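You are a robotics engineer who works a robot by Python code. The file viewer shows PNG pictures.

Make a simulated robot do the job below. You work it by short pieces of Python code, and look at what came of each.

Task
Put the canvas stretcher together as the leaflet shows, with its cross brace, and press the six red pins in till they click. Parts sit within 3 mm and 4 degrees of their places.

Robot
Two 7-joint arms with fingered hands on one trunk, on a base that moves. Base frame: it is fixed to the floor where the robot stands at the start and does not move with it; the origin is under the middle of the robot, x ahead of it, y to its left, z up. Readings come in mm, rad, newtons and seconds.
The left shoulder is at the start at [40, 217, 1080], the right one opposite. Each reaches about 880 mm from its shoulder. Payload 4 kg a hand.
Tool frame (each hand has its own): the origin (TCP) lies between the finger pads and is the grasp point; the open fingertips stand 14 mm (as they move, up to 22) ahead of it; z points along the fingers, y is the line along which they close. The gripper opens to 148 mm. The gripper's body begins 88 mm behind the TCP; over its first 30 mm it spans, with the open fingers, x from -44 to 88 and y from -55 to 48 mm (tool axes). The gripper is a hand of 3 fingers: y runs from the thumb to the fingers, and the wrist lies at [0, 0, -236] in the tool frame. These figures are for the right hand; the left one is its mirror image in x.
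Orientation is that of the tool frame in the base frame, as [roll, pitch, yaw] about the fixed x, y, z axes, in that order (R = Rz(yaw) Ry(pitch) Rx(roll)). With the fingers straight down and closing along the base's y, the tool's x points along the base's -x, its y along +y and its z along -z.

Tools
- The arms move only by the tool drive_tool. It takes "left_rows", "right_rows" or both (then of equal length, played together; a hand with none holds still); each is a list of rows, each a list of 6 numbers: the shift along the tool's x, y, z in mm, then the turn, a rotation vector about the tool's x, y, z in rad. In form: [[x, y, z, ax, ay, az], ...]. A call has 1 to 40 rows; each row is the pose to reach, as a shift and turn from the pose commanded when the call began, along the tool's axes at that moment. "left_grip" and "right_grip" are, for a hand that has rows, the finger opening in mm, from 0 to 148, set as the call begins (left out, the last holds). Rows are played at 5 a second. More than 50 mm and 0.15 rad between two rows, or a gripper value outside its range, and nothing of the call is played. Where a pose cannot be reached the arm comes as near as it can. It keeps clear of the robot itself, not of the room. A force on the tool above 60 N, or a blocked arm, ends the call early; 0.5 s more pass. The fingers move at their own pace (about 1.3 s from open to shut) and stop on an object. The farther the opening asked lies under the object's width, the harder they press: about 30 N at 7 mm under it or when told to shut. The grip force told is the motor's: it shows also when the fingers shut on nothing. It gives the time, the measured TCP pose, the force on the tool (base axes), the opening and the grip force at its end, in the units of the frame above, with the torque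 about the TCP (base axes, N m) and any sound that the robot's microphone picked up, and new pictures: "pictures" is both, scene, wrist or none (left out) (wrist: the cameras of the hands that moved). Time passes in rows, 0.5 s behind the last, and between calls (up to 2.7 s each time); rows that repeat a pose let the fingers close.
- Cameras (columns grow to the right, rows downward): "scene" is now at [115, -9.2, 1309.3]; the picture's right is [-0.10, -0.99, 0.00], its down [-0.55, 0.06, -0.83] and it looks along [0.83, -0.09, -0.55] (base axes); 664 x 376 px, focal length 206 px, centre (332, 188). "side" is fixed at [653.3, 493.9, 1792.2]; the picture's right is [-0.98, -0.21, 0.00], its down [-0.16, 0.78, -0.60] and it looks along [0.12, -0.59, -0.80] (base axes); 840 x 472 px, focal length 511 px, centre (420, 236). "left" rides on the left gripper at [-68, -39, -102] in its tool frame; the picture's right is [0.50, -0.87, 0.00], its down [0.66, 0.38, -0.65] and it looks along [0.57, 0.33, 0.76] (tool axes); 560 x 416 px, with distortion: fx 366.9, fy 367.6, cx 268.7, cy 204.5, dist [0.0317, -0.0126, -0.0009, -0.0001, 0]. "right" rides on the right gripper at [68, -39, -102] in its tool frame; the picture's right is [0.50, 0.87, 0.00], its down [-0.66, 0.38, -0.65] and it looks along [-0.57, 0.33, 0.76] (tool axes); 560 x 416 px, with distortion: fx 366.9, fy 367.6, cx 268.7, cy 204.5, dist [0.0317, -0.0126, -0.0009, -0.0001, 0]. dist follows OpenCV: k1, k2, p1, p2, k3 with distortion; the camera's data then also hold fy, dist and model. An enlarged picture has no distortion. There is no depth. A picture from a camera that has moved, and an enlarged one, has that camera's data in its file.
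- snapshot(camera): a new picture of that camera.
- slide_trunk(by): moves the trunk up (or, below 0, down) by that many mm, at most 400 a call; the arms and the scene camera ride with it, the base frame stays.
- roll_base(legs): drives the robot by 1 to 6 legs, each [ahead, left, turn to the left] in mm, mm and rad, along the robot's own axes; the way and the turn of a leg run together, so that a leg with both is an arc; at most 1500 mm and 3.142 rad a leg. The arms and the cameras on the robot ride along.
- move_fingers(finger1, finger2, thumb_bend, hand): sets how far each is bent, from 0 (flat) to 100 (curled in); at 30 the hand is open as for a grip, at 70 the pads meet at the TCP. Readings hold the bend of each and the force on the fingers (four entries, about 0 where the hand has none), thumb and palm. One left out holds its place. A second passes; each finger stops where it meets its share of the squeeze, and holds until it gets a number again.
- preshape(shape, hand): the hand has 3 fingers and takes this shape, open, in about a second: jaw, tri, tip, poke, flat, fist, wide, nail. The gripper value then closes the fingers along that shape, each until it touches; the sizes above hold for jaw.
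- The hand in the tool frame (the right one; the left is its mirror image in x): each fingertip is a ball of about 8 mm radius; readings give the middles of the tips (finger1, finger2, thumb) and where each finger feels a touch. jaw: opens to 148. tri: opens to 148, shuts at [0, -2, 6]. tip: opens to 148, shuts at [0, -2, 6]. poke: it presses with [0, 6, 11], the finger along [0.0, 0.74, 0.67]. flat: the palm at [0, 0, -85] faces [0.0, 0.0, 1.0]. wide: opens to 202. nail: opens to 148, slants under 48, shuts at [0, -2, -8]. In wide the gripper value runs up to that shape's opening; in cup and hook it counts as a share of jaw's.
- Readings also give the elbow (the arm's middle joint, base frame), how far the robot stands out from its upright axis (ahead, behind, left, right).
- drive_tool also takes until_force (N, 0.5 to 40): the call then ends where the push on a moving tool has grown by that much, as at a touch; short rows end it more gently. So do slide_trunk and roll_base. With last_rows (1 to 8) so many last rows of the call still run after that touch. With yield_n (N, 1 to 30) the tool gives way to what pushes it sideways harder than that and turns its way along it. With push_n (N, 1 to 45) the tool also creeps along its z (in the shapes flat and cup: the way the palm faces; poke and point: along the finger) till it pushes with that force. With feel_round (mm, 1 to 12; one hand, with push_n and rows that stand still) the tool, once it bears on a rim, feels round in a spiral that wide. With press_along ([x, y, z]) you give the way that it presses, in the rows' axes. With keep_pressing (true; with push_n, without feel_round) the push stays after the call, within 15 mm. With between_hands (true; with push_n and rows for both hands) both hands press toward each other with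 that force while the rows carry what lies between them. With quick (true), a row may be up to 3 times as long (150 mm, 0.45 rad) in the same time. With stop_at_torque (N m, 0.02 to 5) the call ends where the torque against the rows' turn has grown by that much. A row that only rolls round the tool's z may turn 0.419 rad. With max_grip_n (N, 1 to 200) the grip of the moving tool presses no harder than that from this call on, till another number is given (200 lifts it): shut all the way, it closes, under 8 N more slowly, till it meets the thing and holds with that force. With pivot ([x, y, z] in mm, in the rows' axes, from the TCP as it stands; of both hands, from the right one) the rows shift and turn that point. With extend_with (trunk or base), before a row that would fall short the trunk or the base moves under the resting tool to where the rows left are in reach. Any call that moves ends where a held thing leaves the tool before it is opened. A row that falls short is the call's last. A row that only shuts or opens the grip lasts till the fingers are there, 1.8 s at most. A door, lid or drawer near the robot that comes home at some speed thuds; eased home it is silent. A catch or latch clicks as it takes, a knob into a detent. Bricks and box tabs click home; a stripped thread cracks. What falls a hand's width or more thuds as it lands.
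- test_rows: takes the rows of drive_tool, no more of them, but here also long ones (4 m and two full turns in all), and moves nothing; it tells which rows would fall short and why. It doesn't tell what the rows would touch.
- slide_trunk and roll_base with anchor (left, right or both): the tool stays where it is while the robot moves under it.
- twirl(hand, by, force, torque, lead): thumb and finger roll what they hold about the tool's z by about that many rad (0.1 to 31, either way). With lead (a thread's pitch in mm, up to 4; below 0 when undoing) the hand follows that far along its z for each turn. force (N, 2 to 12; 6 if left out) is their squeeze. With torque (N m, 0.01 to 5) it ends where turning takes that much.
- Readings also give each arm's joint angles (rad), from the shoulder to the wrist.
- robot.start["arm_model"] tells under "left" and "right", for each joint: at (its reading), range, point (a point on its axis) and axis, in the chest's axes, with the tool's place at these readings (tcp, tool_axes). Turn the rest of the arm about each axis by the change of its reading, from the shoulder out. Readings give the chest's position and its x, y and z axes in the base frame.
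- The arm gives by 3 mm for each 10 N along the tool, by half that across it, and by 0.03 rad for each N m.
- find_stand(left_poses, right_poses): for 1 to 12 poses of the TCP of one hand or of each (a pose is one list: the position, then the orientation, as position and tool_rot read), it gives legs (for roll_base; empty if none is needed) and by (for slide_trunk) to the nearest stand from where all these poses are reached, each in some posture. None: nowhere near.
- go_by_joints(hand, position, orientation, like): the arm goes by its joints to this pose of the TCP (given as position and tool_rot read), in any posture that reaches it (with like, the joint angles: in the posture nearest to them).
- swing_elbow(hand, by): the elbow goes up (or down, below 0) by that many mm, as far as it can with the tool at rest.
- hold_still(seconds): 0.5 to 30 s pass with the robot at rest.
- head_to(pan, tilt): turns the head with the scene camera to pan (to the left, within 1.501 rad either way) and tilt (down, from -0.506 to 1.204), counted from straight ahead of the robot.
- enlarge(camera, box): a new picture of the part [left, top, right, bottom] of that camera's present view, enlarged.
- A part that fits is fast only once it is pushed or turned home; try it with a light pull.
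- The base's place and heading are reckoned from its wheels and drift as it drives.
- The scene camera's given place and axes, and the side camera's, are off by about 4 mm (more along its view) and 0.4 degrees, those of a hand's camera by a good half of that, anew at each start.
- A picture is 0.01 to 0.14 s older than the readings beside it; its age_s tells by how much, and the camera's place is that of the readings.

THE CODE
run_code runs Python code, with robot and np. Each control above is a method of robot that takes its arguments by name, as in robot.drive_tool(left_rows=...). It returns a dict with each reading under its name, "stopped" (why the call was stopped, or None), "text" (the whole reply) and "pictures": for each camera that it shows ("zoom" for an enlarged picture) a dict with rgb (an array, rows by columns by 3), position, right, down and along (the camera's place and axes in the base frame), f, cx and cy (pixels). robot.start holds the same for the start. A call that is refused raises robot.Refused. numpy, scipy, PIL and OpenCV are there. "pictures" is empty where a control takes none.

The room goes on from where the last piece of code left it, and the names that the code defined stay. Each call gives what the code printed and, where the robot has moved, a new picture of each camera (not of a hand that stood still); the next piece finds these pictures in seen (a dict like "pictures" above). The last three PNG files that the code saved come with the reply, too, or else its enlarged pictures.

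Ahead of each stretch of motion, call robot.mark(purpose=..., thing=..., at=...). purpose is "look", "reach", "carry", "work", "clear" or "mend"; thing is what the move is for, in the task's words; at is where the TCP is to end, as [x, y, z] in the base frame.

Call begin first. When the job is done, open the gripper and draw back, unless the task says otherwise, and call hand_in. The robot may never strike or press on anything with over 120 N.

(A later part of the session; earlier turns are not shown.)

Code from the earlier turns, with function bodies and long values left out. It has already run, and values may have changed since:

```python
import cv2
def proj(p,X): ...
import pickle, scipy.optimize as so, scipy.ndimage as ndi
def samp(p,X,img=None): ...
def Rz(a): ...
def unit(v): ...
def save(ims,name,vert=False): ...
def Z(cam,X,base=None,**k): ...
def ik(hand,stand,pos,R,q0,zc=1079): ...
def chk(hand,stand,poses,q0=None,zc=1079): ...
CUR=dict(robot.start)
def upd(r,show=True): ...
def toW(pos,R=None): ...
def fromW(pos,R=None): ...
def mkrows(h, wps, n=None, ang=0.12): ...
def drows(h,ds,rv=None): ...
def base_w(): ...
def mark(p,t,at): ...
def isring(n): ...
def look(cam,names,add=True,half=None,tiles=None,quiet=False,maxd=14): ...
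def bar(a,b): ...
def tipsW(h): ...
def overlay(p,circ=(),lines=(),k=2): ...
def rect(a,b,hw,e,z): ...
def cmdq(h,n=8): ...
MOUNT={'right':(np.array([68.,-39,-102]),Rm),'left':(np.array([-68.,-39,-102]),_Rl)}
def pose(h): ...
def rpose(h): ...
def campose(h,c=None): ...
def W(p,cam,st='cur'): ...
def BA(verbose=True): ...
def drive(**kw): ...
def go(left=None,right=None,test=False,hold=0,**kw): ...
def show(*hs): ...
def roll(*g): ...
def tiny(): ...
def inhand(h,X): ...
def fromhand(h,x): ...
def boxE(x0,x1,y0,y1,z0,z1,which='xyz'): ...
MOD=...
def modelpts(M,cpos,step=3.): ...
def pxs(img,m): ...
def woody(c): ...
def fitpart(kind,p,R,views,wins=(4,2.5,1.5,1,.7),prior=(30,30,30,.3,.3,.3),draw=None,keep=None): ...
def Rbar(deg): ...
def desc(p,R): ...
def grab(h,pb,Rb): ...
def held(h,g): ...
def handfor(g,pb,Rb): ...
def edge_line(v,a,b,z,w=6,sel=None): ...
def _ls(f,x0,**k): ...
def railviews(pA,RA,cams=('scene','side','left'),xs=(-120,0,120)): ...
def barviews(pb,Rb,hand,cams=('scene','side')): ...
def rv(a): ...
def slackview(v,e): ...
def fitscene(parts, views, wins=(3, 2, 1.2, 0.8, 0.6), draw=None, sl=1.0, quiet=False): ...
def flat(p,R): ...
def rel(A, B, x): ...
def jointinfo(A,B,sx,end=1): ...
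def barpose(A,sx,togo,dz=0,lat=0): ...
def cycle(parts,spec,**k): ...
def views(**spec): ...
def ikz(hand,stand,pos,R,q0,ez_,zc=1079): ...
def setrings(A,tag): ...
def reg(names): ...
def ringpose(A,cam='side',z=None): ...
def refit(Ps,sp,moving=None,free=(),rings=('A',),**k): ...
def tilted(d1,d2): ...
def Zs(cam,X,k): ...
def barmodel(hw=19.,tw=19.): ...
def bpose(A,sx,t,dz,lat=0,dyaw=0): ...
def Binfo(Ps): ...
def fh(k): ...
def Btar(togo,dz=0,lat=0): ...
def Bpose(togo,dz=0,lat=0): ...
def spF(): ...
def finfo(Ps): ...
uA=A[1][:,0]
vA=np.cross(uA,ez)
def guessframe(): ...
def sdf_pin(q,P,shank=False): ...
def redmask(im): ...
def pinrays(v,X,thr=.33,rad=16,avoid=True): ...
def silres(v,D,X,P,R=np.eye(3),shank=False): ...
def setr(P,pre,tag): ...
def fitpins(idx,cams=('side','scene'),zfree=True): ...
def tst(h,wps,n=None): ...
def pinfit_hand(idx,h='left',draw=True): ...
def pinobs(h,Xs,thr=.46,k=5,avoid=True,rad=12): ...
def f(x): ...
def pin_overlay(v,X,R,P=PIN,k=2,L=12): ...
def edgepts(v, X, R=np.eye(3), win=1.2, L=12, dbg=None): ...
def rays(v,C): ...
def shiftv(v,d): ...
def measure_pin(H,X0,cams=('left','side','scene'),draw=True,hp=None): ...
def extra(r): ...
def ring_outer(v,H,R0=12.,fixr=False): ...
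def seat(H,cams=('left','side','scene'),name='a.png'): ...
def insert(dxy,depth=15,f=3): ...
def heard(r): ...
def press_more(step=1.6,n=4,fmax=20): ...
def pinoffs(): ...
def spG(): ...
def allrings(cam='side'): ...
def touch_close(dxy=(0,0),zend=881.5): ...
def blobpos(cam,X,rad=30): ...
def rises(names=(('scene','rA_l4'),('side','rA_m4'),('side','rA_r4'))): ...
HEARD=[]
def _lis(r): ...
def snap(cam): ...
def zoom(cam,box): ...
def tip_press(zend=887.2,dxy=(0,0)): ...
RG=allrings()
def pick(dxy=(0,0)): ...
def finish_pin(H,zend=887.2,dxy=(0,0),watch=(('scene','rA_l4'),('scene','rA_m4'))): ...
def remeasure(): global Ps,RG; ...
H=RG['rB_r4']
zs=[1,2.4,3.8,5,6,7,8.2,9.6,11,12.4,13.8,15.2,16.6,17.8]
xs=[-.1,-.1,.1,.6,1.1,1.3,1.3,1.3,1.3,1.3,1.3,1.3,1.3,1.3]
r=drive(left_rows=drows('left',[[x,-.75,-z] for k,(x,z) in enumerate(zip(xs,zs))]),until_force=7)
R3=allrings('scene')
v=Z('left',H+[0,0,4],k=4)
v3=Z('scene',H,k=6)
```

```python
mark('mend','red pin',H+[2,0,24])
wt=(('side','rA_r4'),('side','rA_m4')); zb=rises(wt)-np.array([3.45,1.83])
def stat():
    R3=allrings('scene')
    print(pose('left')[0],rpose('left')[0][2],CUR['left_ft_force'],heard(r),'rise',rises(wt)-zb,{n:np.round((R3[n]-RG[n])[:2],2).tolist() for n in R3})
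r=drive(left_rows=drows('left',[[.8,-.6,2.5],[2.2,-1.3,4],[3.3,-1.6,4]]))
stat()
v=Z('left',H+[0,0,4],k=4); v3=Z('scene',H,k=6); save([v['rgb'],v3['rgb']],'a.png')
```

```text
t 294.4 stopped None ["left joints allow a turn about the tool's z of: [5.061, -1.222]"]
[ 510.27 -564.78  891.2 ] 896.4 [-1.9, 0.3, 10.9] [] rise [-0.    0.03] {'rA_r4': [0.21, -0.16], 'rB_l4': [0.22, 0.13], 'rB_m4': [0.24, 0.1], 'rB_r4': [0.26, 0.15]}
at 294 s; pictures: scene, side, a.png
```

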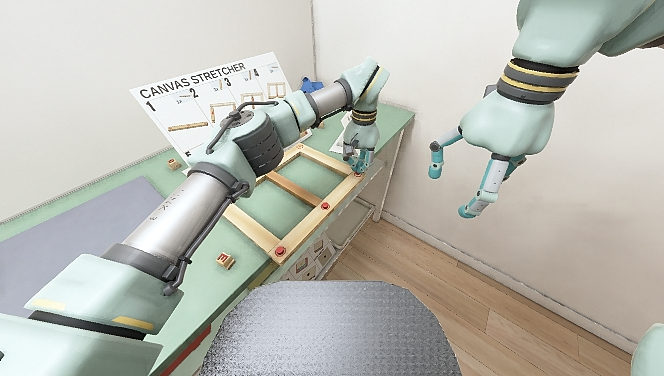

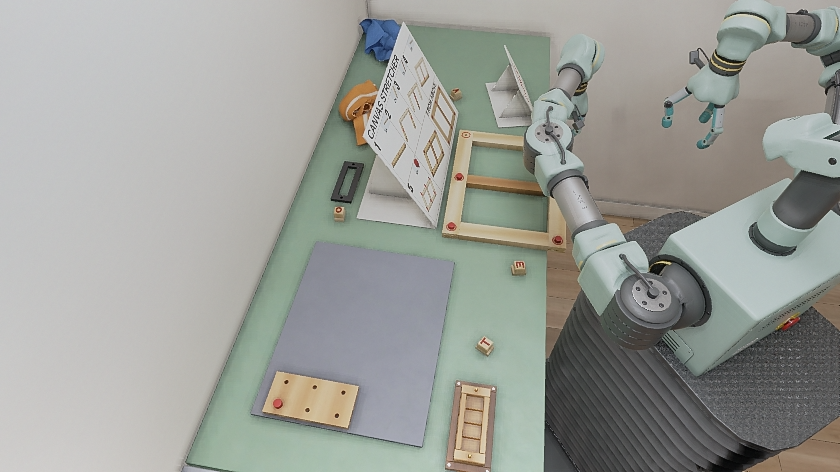

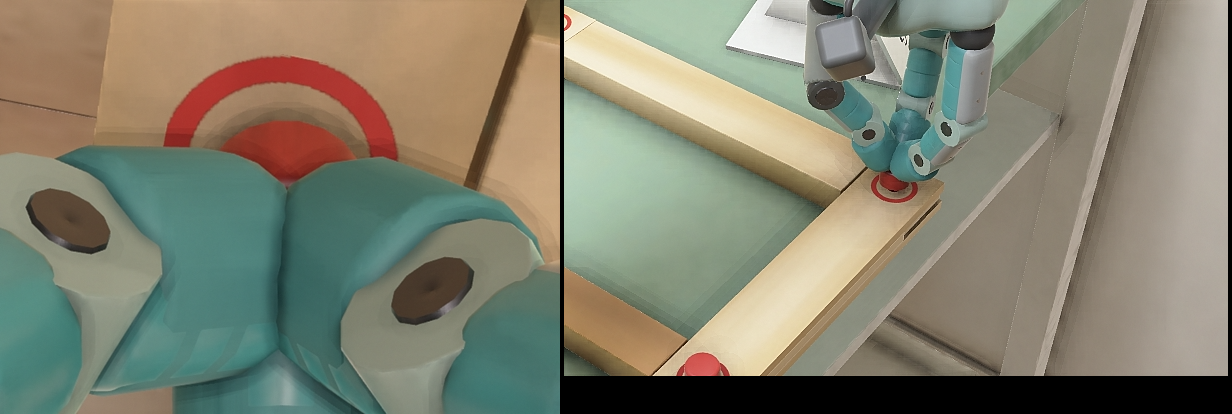

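```python
v3=Z('scene',H,k=6); u=proj(v3,H+[0,0,3]).astype(int)
a=cv2.resize(v3['rgb'][u[1]-55:u[1]+65,u[0]-75:u[0]+65],None,fx=7,fy=7,interpolation=cv2.INTER_CUBIC)
X2,VV=measure_pin(H,H+[0,0,4.],cams=('left','scene'))
v=Z('left',H+[4,0,2],k=4)
save([a,cv2.resize(v['rgb'],None,fx=1.6,fy=1.6,interpolation=cv2.INTER_CUBIC)],'b.png')
v4=Z('side',RG['rA_r4']+[-30,0,0],k=6); u=proj(v4,RG['rA_r4']+[-20,0,0]).astype(int)
save([cv2.resize(v4['rgb'][u[1]-70:u[1]+90,u[0]-110:u[0]+110],None,fx=4,fy=4,interpolation=cv2.INTER_CUBIC)],'c.png')
```

```text
left ring (array([ 506.95, -560.46,  868.75]), np.float64(10.242404969175086), np.float64(0.015461582652623207), 51) hole (array([ 505.4 , -557.72,  868.75]), np.float64(3.413155157143711), np.float64(0.26672750320948047), 72)
scene ring (array([ 507.78, -562.32,  868.75]), np.float64(10.641604284093045), np.float64(0.020468820207586447), 67) hole None
('left', 'scene') [36, 43] [ 0.89 -1.01  3.2 ] 0.15132417198852718
('left', 'scene') [36, 43] [ 0.89 -1.01  3.2 ] 0.15132417198852718
at 294 s; pictures: a.png, b.png, c.png
```

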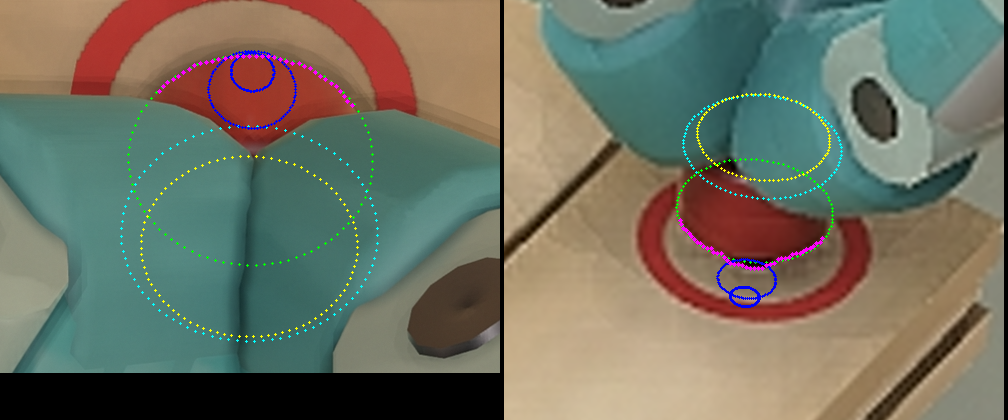

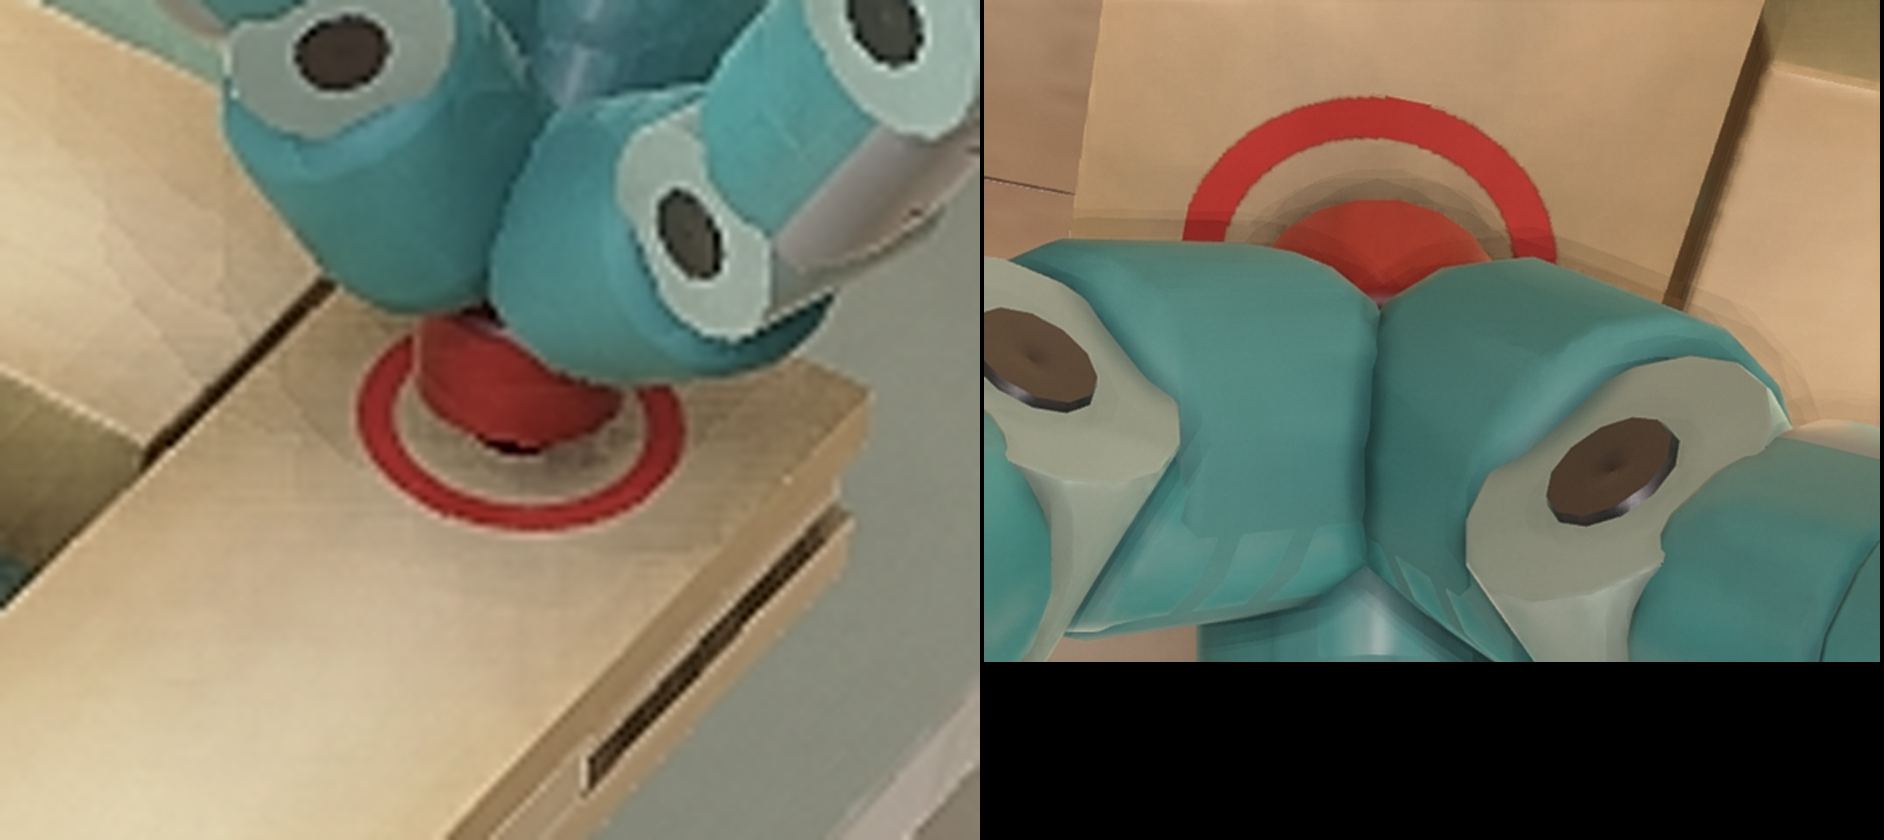

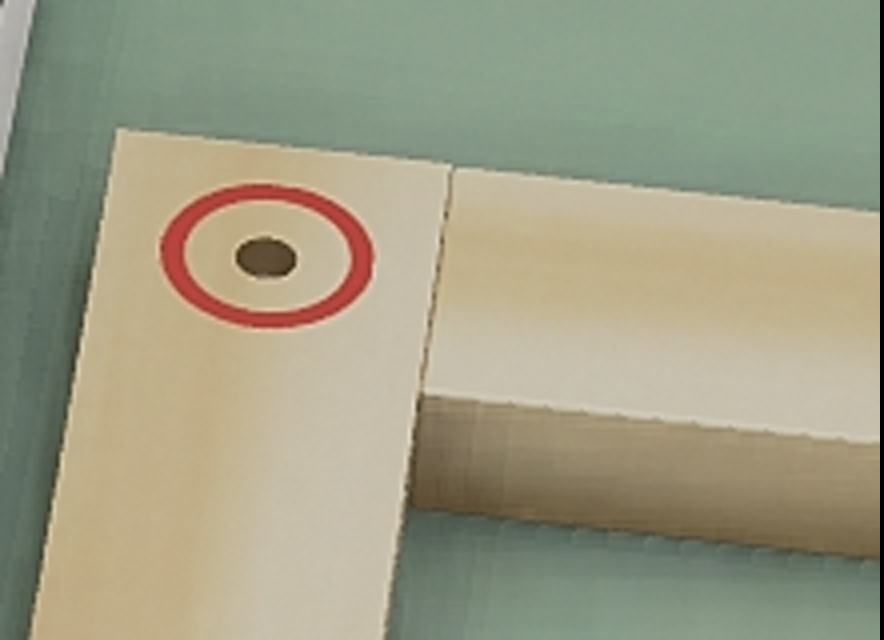

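```python
r=drive(left_rows=drows('left',[[.2,0,2.5],[.5,0,4.5],[.8,0,5.3]]))
stat()
def jointpic(name='a.png'):
    v3=Z('scene',H,k=6); u=proj(v3,H+[0,0,3]).astype(int)
    a=cv2.resize(v3['rgb'][u[1]-55:u[1]+65,u[0]-75:u[0]+65],None,fx=5,fy=5,interpolation=cv2.INTER_CUBIC)
    v=Z('left',H+[4,0,2],k=4); save([a,cv2.resize(v['rgb'],None,fx=1.45,fy=1.45,interpolation=cv2.INTER_CUBIC)],name)
jointpic()
```

```text
t 295.4 stopped None ["left joints allow a turn about the tool's z of: [5.061, -1.222]"]
[ 511.07 -564.78  896.5 ] 896.5 [0.5, -0.3, -0.6] [] rise [0.01 0.02] {'rA_r4': [0.21, -0.01], 'rB_l4': [0.11, 0.18], 'rB_m4': [0.41, 0.17], 'rB_r4': [0.56, 0.12]}
at 295 s; pictures: scene, left, side, a.png
```

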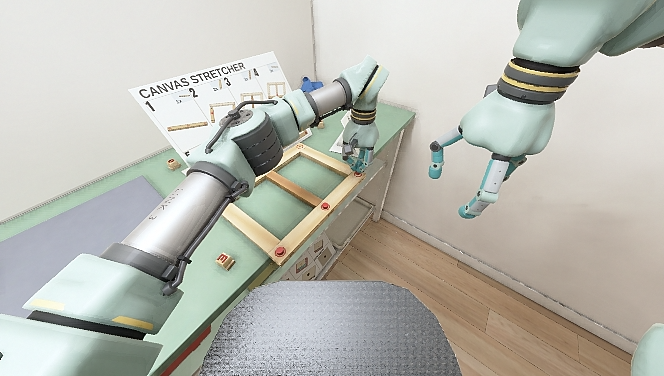

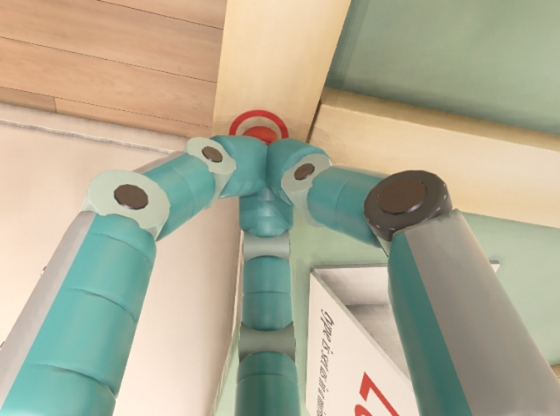

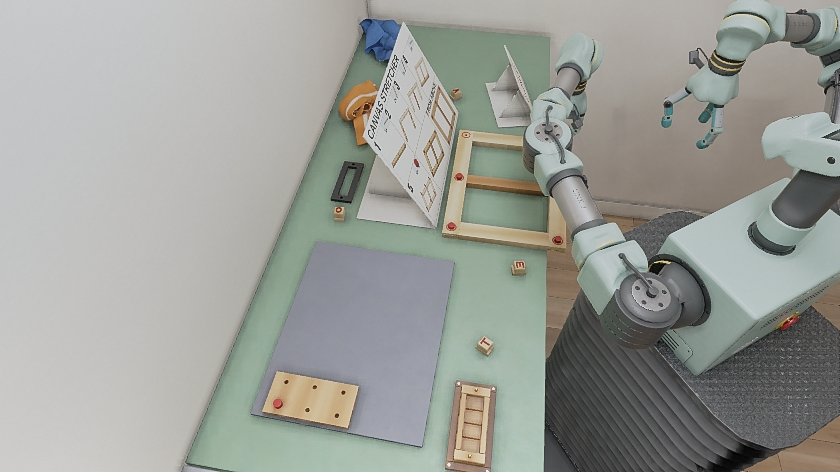

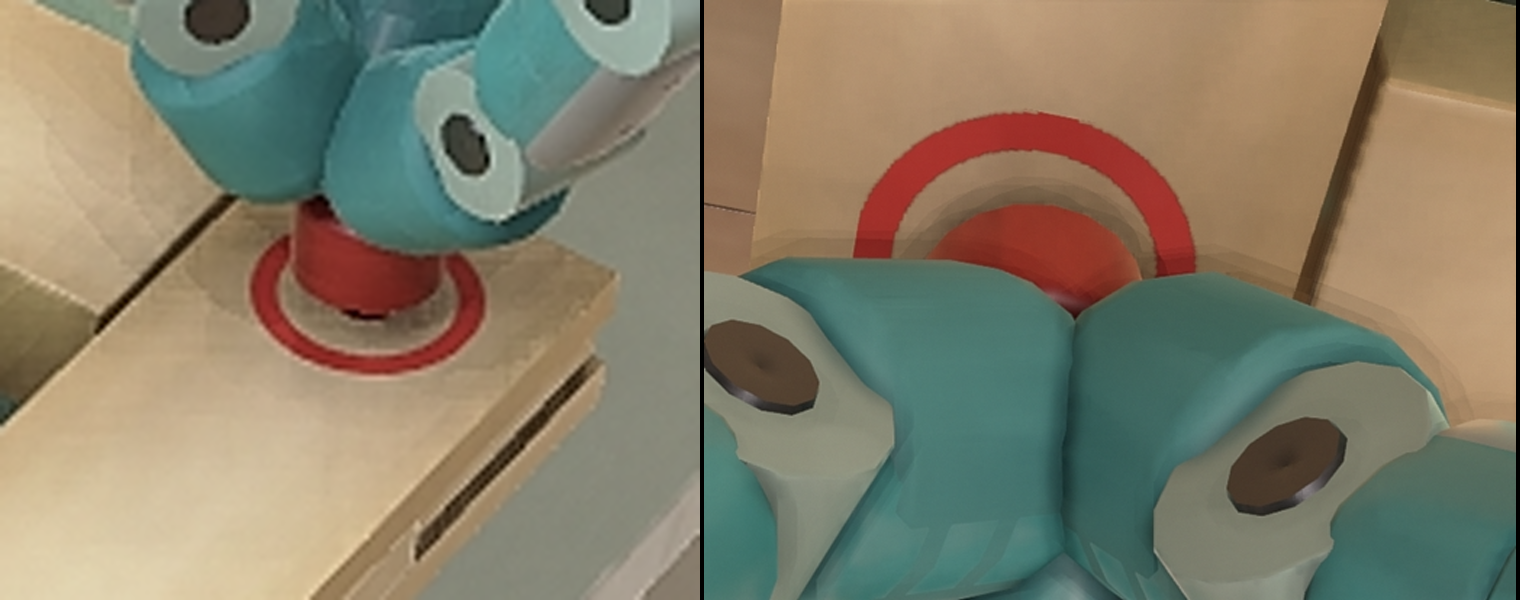

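```python
print(MOD['rail']['B'][:3])
hw=max(abs(b[1][1]) for b in MOD['rail']['B']); print(hw)
p,R=pose('left'); T=H+14*uA-(hw+19.5)*vA; T[2]=872.5
mark('mend','rail B',T+5*vA)
r=go(left=[(p+[-3,1,5],None,5),(T+[6,-3,28],None,18),(T+[-1,0,14],None,12),(T,None,8)])
stat()
v=Z('left',T+[10,0,-6],k=3); v3=Z('scene',H,k=6); save([v['rgb'],v3['rgb']],'a.png')
```

```text
[(array([-178. ,  -19. ,   -8.9]), array([178. ,  19. ,   8.9]))]
19.0
t 297.4 stopped None ["left joints allow a turn about the tool's z of: [5.236, -1.047]"]
[ 468.4  -550.22  872.5 ] 874.8 [-0.4, 0.2, -0.6] [] rise [0.02 0.03] {'rA_r4': [0.53, -0.06], 'rB_l4': [0.1, 0.11], 'rB_m4': [0.38, 0.01]}
at 297 s; pictures: scene, left, side, a.png
```

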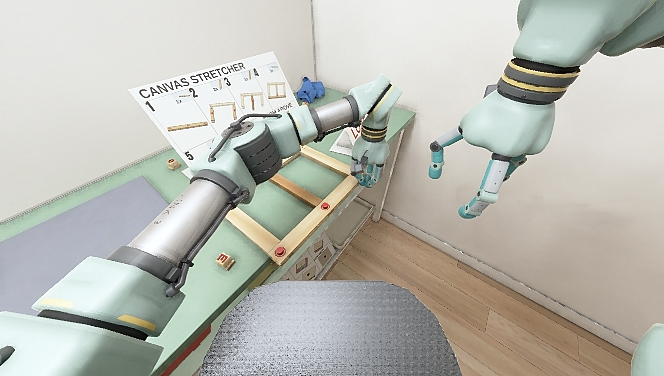

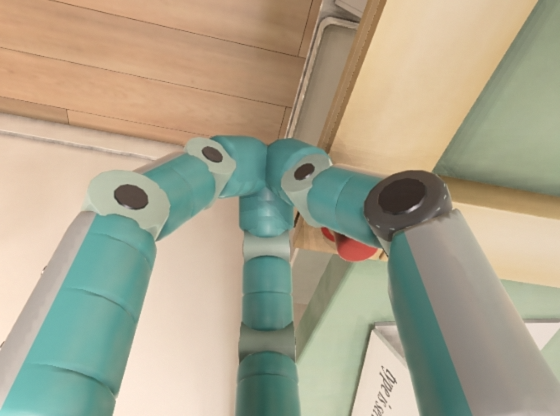

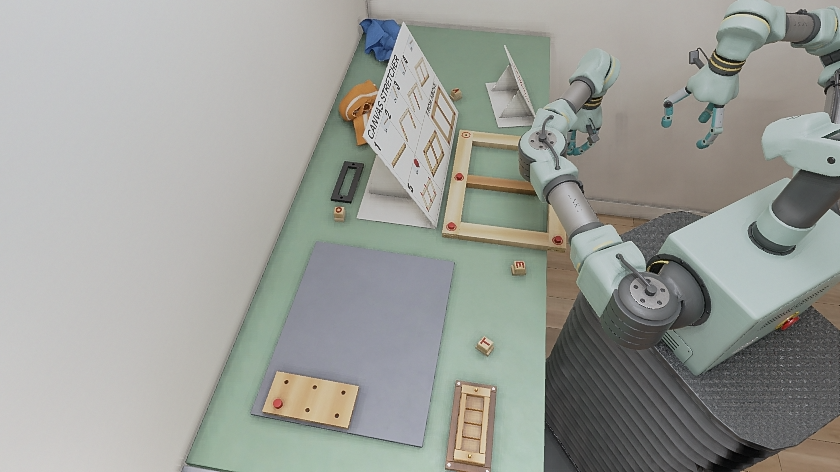

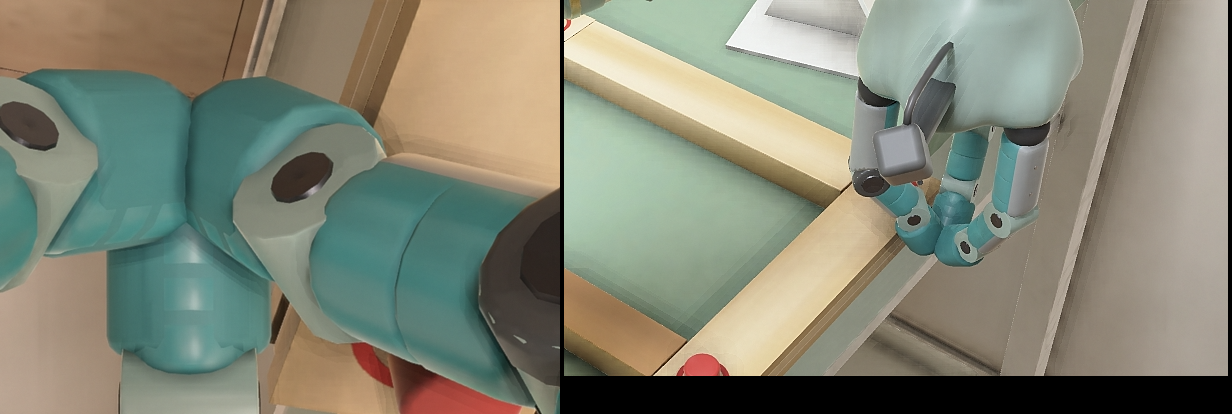

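```python
def gappic(name='a.png'):
    v3=Z('scene',H,k=6); u=proj(v3,H+19*vA+12*uA).astype(int)
    a=cv2.resize(v3['rgb'][u[1]-50:u[1]+50,u[0]-60:u[0]+60],None,fx=5,fy=5,interpolation=cv2.INTER_CUBIC)
    v4=Z('side',RG['rA_r4']+[-30,0,0],k=6); u=proj(v4,RG['rA_r4']+[-20,0,0]).astype(int)
    b=cv2.resize(v4['rgb'][u[1]-55:u[1]+70,u[0]-90:u[0]+60],None,fx=4,fy=4,interpolation=cv2.INTER_CUBIC)
    v=Z('left',H+19*vA+19*uA,k=5); save([a,b,v['rgb']],name)
def ringsNow():
    a=allrings('scene'); b=allrings('side')
    print('  scene',{n:np.round((a[n]-RG[n])[:2],2).tolist() for n in a},'\n  side',{n:np.round((b[n]-RG[n])[:2],2).tolist() for n in b}); return a,b
a0,b0=ringsNow()
for k in range(4):
    r=drive(left_rows=drows('left',[vA*(1.0 if k==0 else .6),vA*(2.4 if k==0 else 1.3)]))
    print(pose('left')[0],CUR['left_ft_force'],CUR['left_finger forces']); a,b=ringsNow()
    if (a['rB_m4']-a0['rB_m4'])@vA>.4 or CUR['left_ft_force'][0]<-3.5: break
gappic()
```

```text
scene {'rA_r4': [0.49, -0.07], 'rB_l4': [0.1, 0.11], 'rB_m4': [0.38, 0.01]} 
  side {'rA_l4': [0.08, -0.02], 'rA_m4': [0.05, -0.03], 'rA_r4': [-0.01, -0.01], 'rB_l4': [-0.1, 0.16]}
t 298.1 stopped None ["left joints allow a turn about the tool's z of: [5.236, -1.047]"]
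[ 470.8  -550.11  872.5 ] [-0.9, 0.3, -0.4] [0.0, 0.0, 0.0, 0.0, 0.0, 0.1]
  scene {'rA_r4': [0.57, -0.06], 'rB_l4': [0.11, 0.12], 'rB_m4': [0.38, 0.04]} 
  side {'rA_l4': [0.08, -0.03], 'rA_m4': [0.05, -0.03], 'rA_r4': [-0.01, -0.01], 'rB_l4': [-0.1, 0.17]}
t 298.8 stopped None ["left joints allow a turn about the tool's z of: [5.236, -1.047]"]
[ 472.1  -550.05  872.5 ] [0.3, 0.0, -0.3] [0.0, 0.0, 0.0, 0.0, 0.1, 0.0]
  scene {'rA_r4': [0.32, -0.41], 'rB_l4': [0.09, 0.12], 'rB_m4': [0.36, 0.04]} 
  side {'rA_l4': [0.08, -0.02], 'rA_m4': [0.05, -0.03], 'rA_r4': [-0.01, -0.01], 'rB_l4': [-0.1, 0.17]}
t 299.3 stopped None ["left joints allow a turn about the tool's z of: [5.236, -1.047]"]
[ 473.39 -549.99  872.5 ] [0.1, 0.3, 0.0] [0.0, 0.1, 0.0, 0.0, 0.1, 0.1]
  scene {'rA_r4': [0.59, -0.16], 'rB_l4': [0.09, 0.1], 'rB_m4': [0.35, 0.02]} 
  side {'rA_l4': [0.08, -0.03], 'rA_m4': [0.05, -0.03], 'rA_r4': [-0.01, -0.01], 'rB_l4': [-0.1, 0.17]}
t 300.1 stopped None ["left joints allow a turn about the tool's z of: [5.236, -1.047]"]
[ 474.69 -549.94  872.5 ] [-0.7, -0.1, -0.2] [0.1, 0.0, 0.0, 0.0, 0.0, 0.1]
  scene {'rA_r4': [0.31, -0.11], 'rB_l4': [0.1, 0.16], 'rB_m4': [0.44, 0.11]} 
  side {'rA_l4': [0.08, -0.02], 'rA_m4': [0.05, -0.03], 'rA_r4': [-0.01, -0.01], 'rB_l4': [-0.1, 0.16]}
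at 300 s; pictures: scene, left, side, a.png
```

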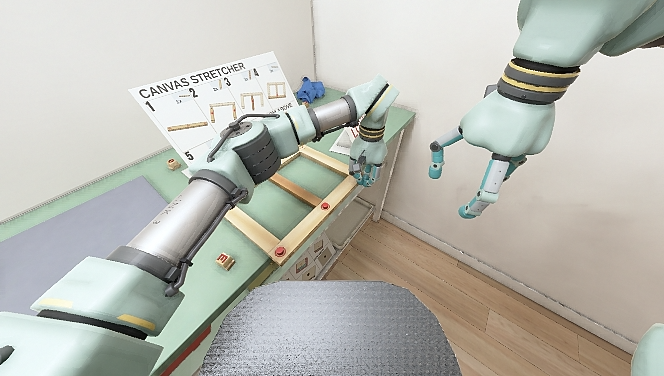

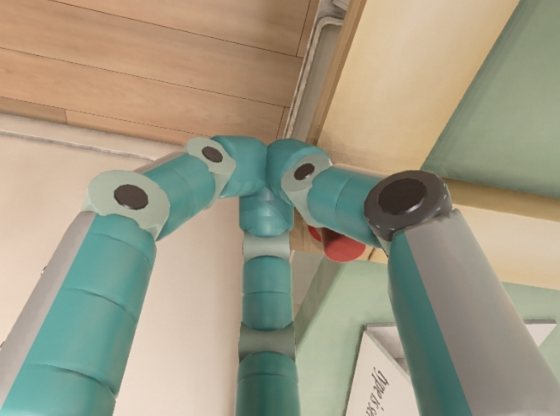

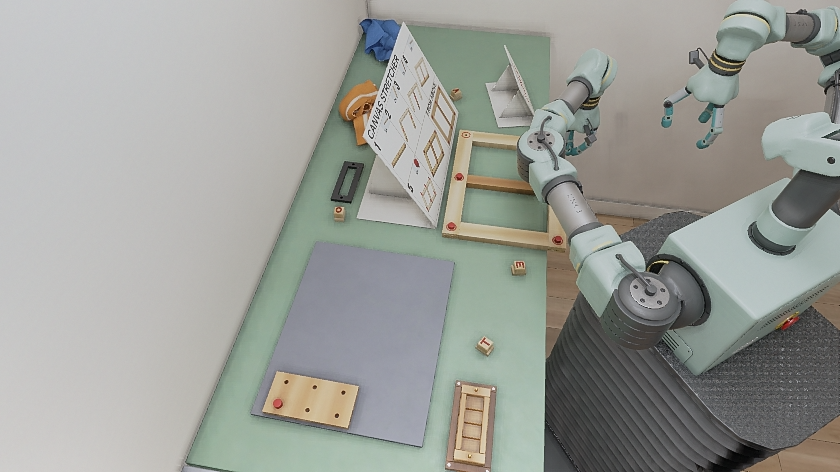

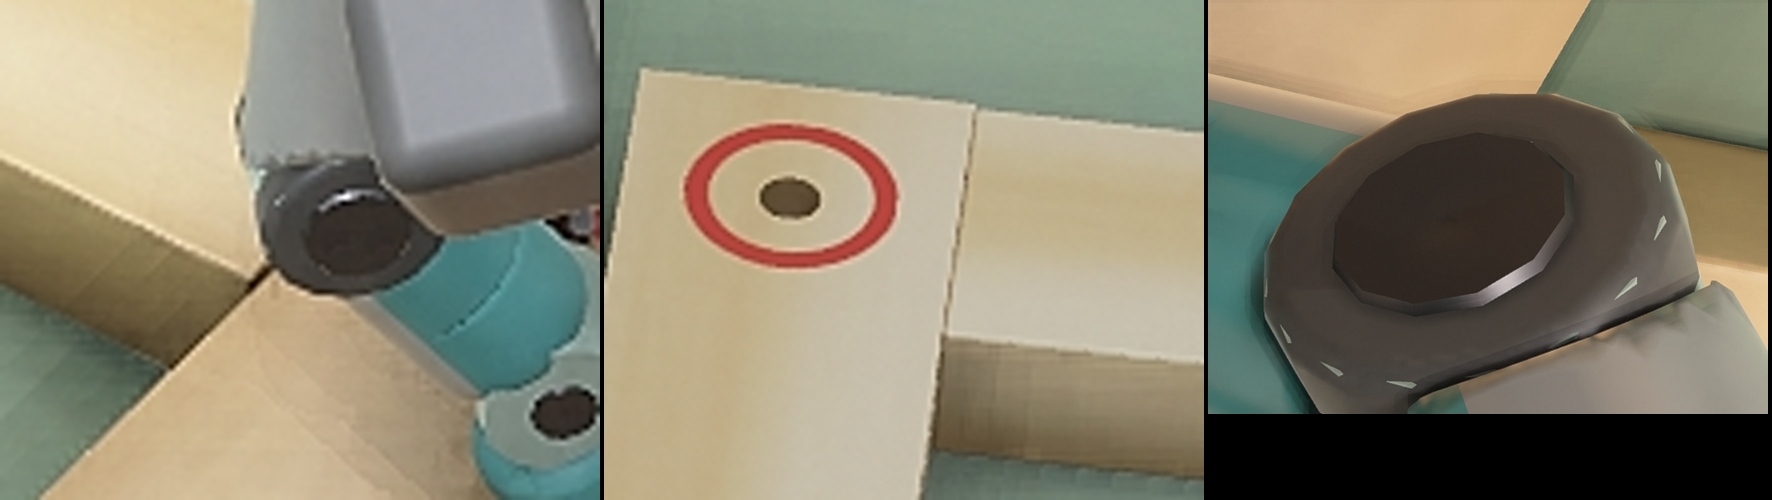

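```python
for k in range(4):
    r=drive(left_rows=drows('left',[vA*.7,vA*1.5]))
    print(pose('left')[0],CUR['left_ft_force'],CUR['left_finger forces']); a,b=ringsNow()
    if (a['rB_m4']-a0['rB_m4'])@vA>.45 or CUR['left_ft_force'][0]<-3.5: break
gappic()
```

```text
t 300.5 stopped None ["left joints allow a turn about the tool's z of: [5.236, -1.047]"]
[ 476.19 -549.87  872.5 ] [-0.8, -0.4, 0.3] [0.0, 0.0, 0.1, 0.0, 0.0, 0.0]
  scene {'rA_r4': [0.26, -0.1], 'rB_l4': [0.07, 0.12], 'rB_m4': [0.63, 0.13]} 
  side {'rA_l4': [0.08, -0.02], 'rA_m4': [0.05, -0.03], 'rA_r4': [-0.0, -0.01], 'rB_l4': [-0.14, 0.12]}
t 301.3 stopped None ["left joints allow a turn about the tool's z of: [5.236, -1.047]"]
[ 477.69 -549.8   872.5 ] [-1.3, 0.8, -0.4] [0.0, 0.0, 0.0, 0.0, 0.1, 0.0]
  scene {'rA_r4': [0.21, -0.06], 'rB_l4': [0.04, 0.12], 'rB_m4': [0.55, 0.21]} 
  side {'rA_l4': [0.08, -0.03], 'rA_m4': [0.05, -0.02], 'rA_r4': [-0.0, -0.01], 'rB_l4': [-0.13, 0.11]}
t 302.0 stopped None ["left joints allow a turn about the tool's z of: [5.236, -1.047]"]
[ 479.19 -549.73  872.5 ] [-4.8, 0.5, 1.6] [0.1, 0.1, 0.0, 0.0, 0.1, 0.0]
  scene {'rA_r4': [0.3, -0.16], 'rB_l4': [0.61, 0.13], 'rB_m4': [0.99, 0.05]} 
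  side {'rA_l4': [0.08, -0.01], 'rA_m4': [0.07, -0.02], 'rA_r4': [0.05, -0.0], 'rB_l4': [0.49, 0.08]}
at 302 s; pictures: scene, side, a.png
```

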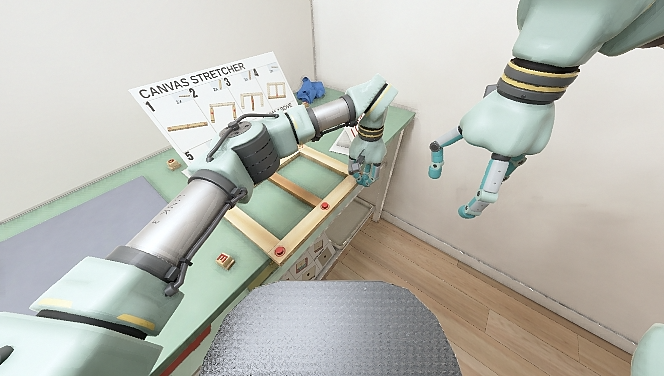

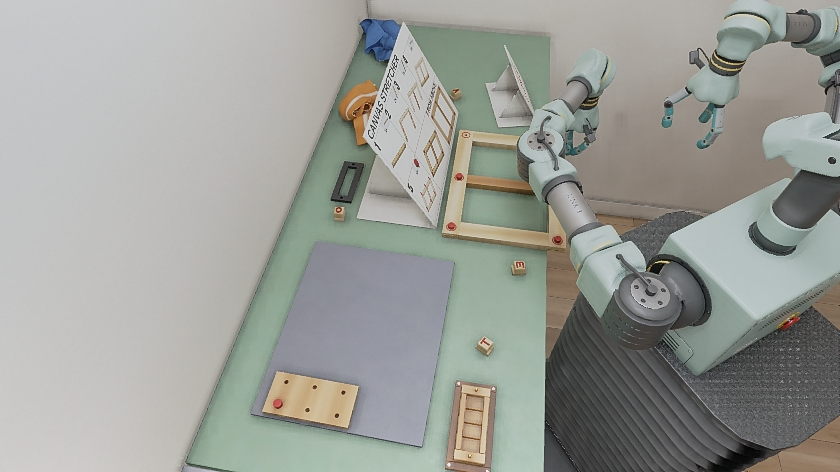

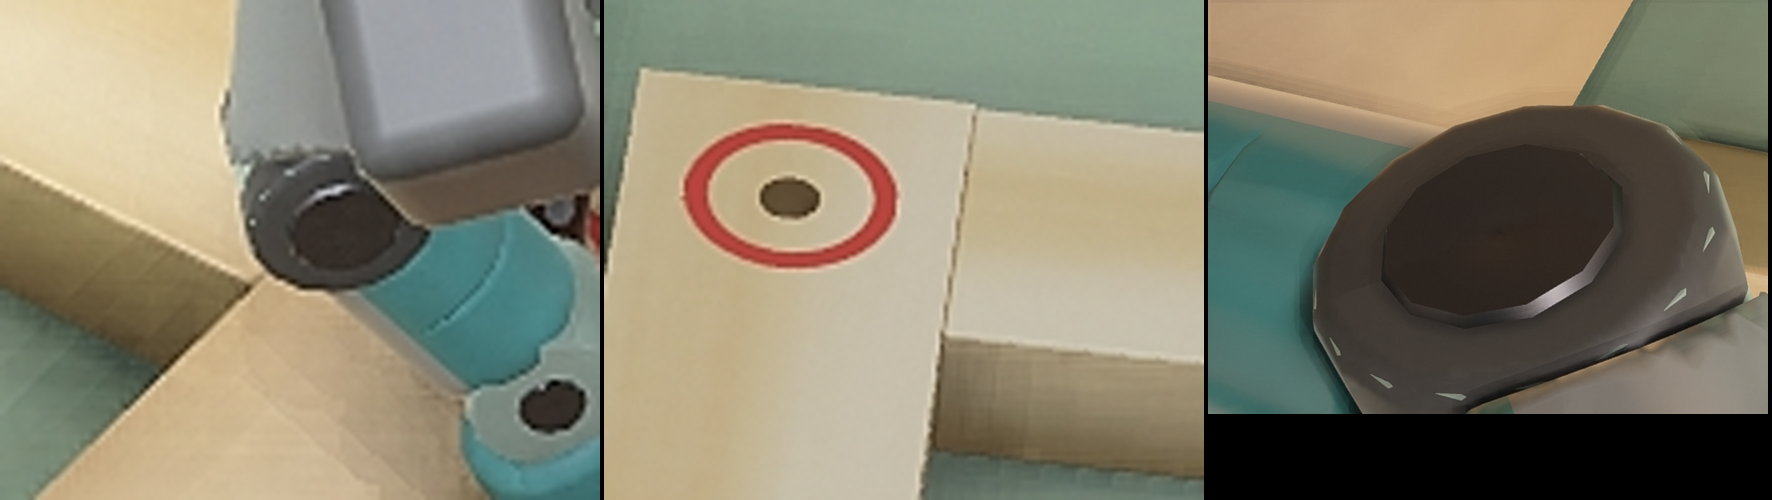

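```python
p,R=pose('left'); T=np.array([507.8,-563.6,0.])
mark('work','red pin',T+[0,0,892])
r=go(left=[(p+[-4,0,5],None,5),(p+[-3,-1,20],None,12),(p+[8,-5,32],None,14),(T+[-1,.5,904],None,14),(T+[0,0,898],None,4),(T+[.4,-.2,894],None,2.5),(T+[1,-.6,889],None,2)])
stat()
for k in range(3):
    if heard(r) or HEARD or r['stopped'] or CUR['left_ft_force'][2]>14.5 or np.nanmax(rises(wt)-zb)>3: break
    r=drive(left_rows=drows('left',[[.2,-.1,-1.3]])); stat()
jointpic()
```

```text
t 304.8 stopped None ["left joints allow a turn about the tool's z of: [5.061, -1.222]"]
[ 508.8 -564.2  889. ] 897.0 [0.1, -1.7, 11.8] [] rise [-0.02 -0.02] {'rA_r4': [0.27, -0.12], 'rB_l4': [0.56, 0.04], 'rB_m4': [0.73, 0.13], 'rB_r4': [1.0, 0.16]}
t 305.4 stopped None ["left joints allow a turn about the tool's z of: [5.061, -1.222]", 'heard: snap']
[ 509.  -564.3  887.7] 893.3 [-1.3, -2.2, 9.8] ['heard: snap'] rise [ 0.06 -0.03] {'rA_r4': [0.36, -0.09], 'rB_l4': [0.55, 0.31], 'rB_m4': [0.9, 0.24], 'rB_r4': [1.12, 0.27]}
at 305 s; pictures: scene, left, side, a.png
```

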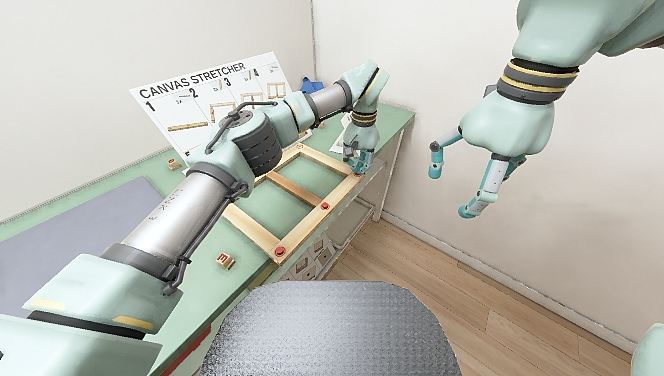

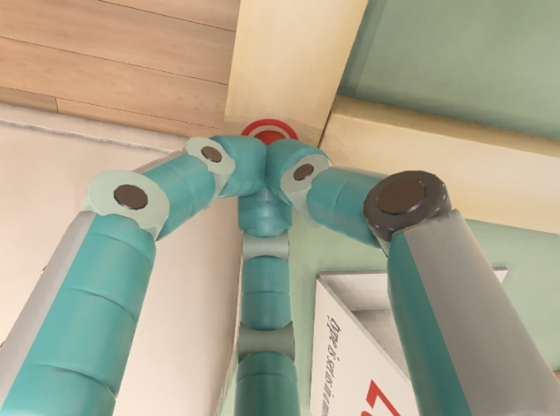

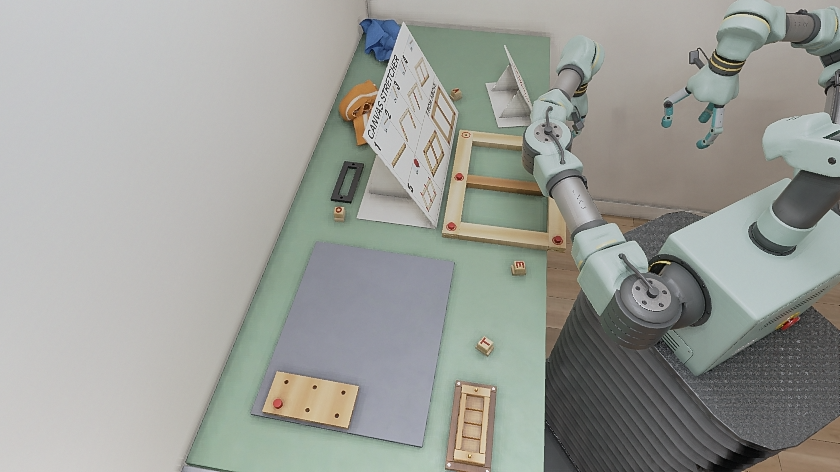

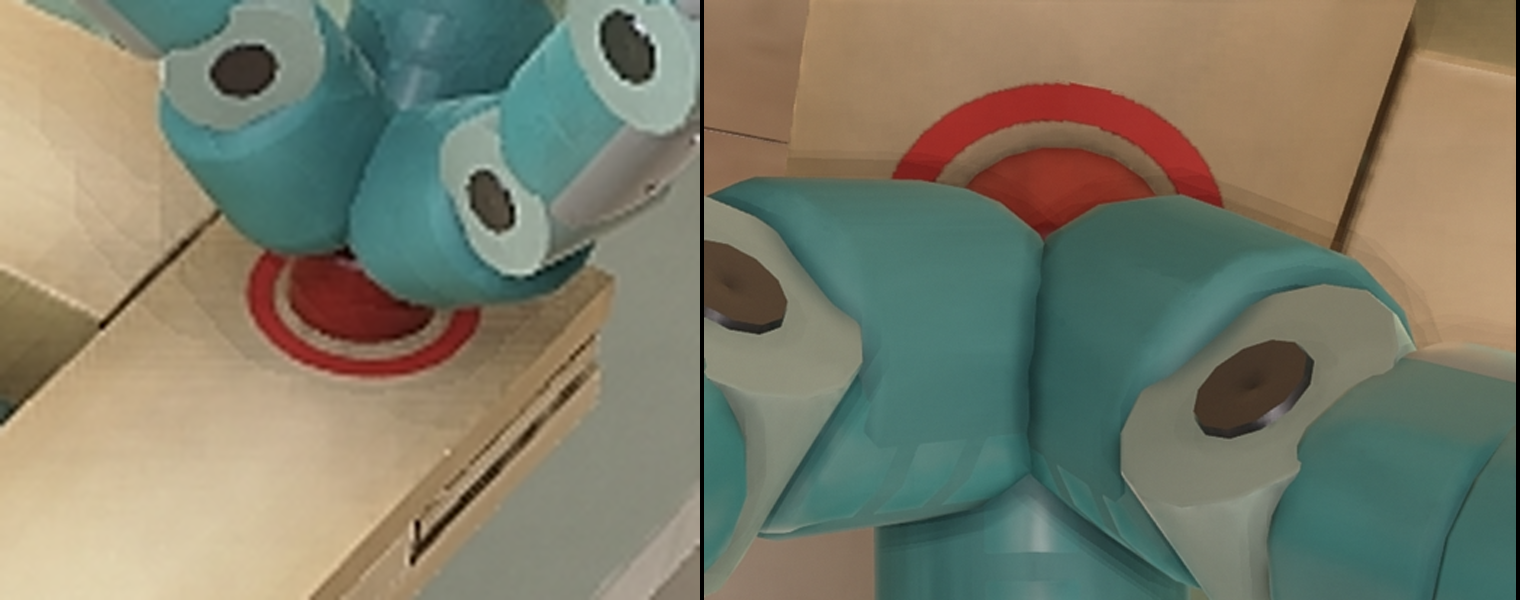

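```python
r=drive(left_rows=drows('left',[[0,-.3,-1.0],[0,-.6,-1.8]])); stat()
jointpic()
```

```text
t 306.0 stopped None ["left joints allow a turn about the tool's z of: [5.061, -1.222]"]
[ 509.  -564.9  885.9] 893.0 [-0.5, 1.1, 13.7] [] rise [ 0.03 -0.03] {'rA_r4': [0.39, -0.01], 'rB_l4': [0.62, 0.25], 'rB_m4': [0.88, 0.24], 'rB_r4': [1.22, 0.18]}
at 306 s; pictures: scene, side, a.png
```

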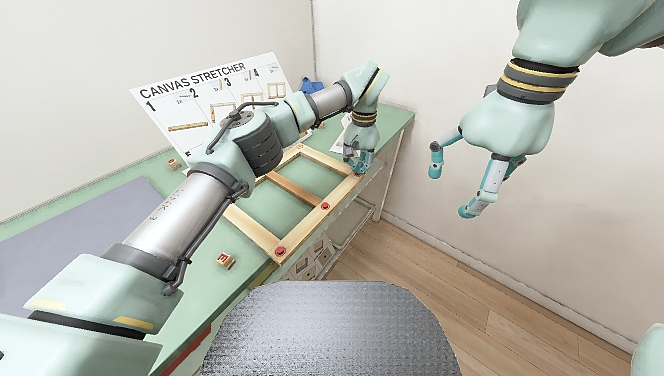

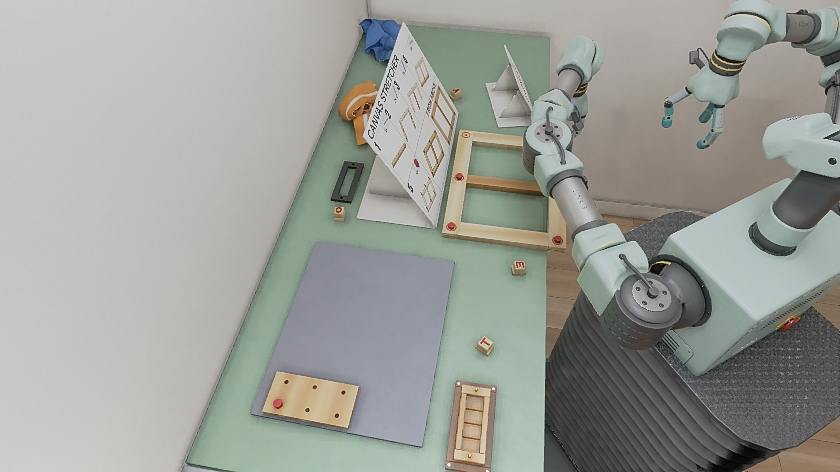

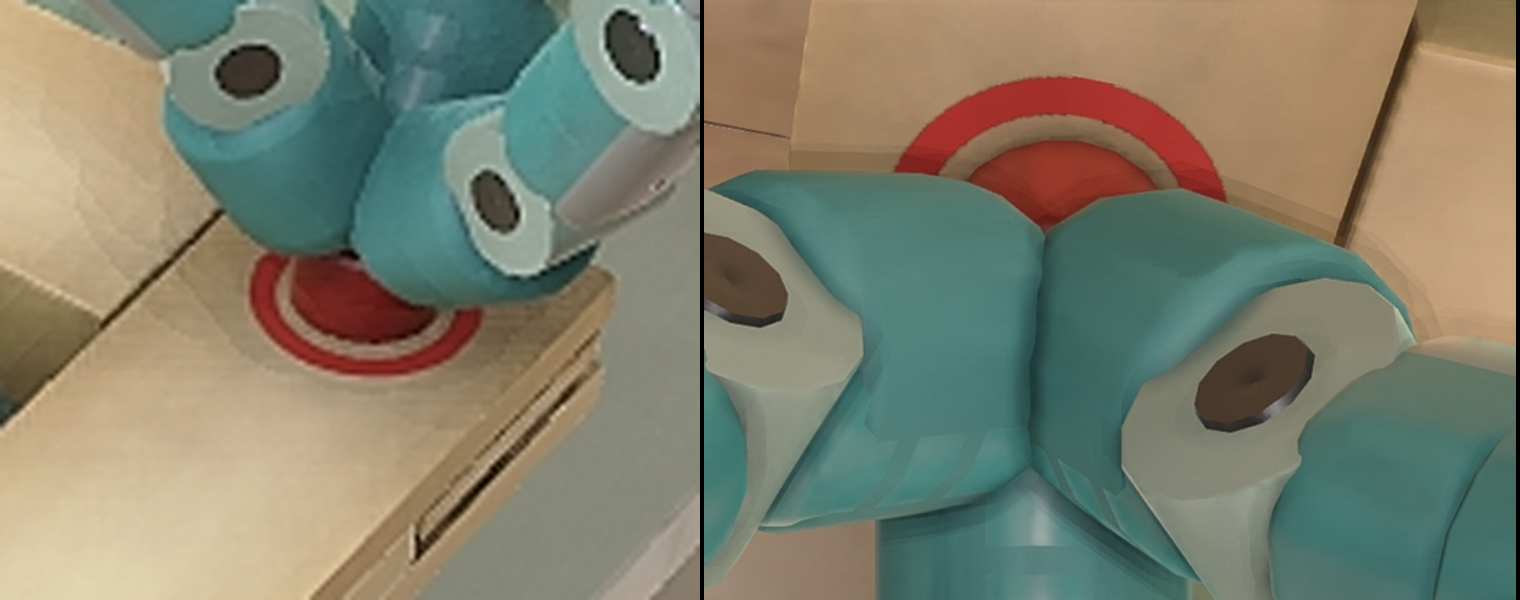

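```python
def ringgap(cam,Hh):
    v=Z(cam,Hh+[0,0,2],k=6 if cam not in MOUNT else 5); rr=ring_outer(v,Hh,R0=11.9); C=rr[0]
    az=np.arctan2(*(v['position']-C)[[1,0]]); out=[]
    for da in np.radians([-50,-25,0,25,50]):
        th=az+da+np.radians(np.linspace(-5,5,7)); D=np.stack([np.cos(th),np.sin(th),0*th],-1); rs=np.arange(4,13.5,.03)
        pr=samp(v,C+D[:,None]*rs[None,:,None]).mean(0); g=ndi.gaussian_filter1d(pr[:,1],3,order=1)
        m=rs<9.2; j=np.where(m,g,-9).argmax(); j2=np.where((rs>rs[j]+.3)&(rs<10.5),g,9).argmin(); out.append((round(rs[j],2),round(rs[j2],2)))
    print(cam,'elev %.0f az %.0f'%(np.degrees(np.arcsin(unit(v['position']-C)[2])),np.degrees(az)),np.array(out).T.tolist())
for n in ('rB_r4','rB_m4','rB_l4'): ringgap('scene',RG[n])
ringgap('left',RG['rB_r4']); tiny()
```

```text
scene elev 42 az 120 [[7.72, 7.3, 7.24, 7.15, 7.54], [9.43, 9.43, 9.46, 9.4, 9.43]]
scene elev 51 az 133 [[8.08, 8.11, 8.32, 8.02, 7.99], [9.31, 9.34, 9.46, 9.34, 9.37]]
scene elev 60 az 158 [[8.11, 7.99, 8.02, 7.96, 7.9], [9.28, 9.19, 9.31, 9.37, 9.31]]
left elev 58 az 104 [[7.39, 7.09, 6.94, 6.94, 7.03], [8.77, 8.71, 8.71, 8.77, 8.77]]
at 306 s; pictures: t.png
```

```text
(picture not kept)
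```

```python
r=drive(left_rows=drows('left',[[.7,.3,-1.1],[1.4,.6,-2.1]])); stat()
ringgap('scene',RG['rB_r4']); jointpic()
```

```text
t 306.5 stopped None ["left joints allow a turn about the tool's z of: [5.061, -1.222]"]
[ 510.4 -564.3  883.8] 893.5 [-1.7, 1.5, 15.5] [] rise [0.69 0.33] {'rA_r4': [1.96, -1.35], 'rB_l4': [0.53, 0.12], 'rB_m4': [0.78, 0.12], 'rB_r4': [0.98, 0.25]}
scene elev 42 az 120 [[7.84, 7.78, 7.48, 7.54, 7.63], [9.4, 9.49, 9.46, 9.4, 9.34]]
at 307 s; pictures: scene, side, a.png
```

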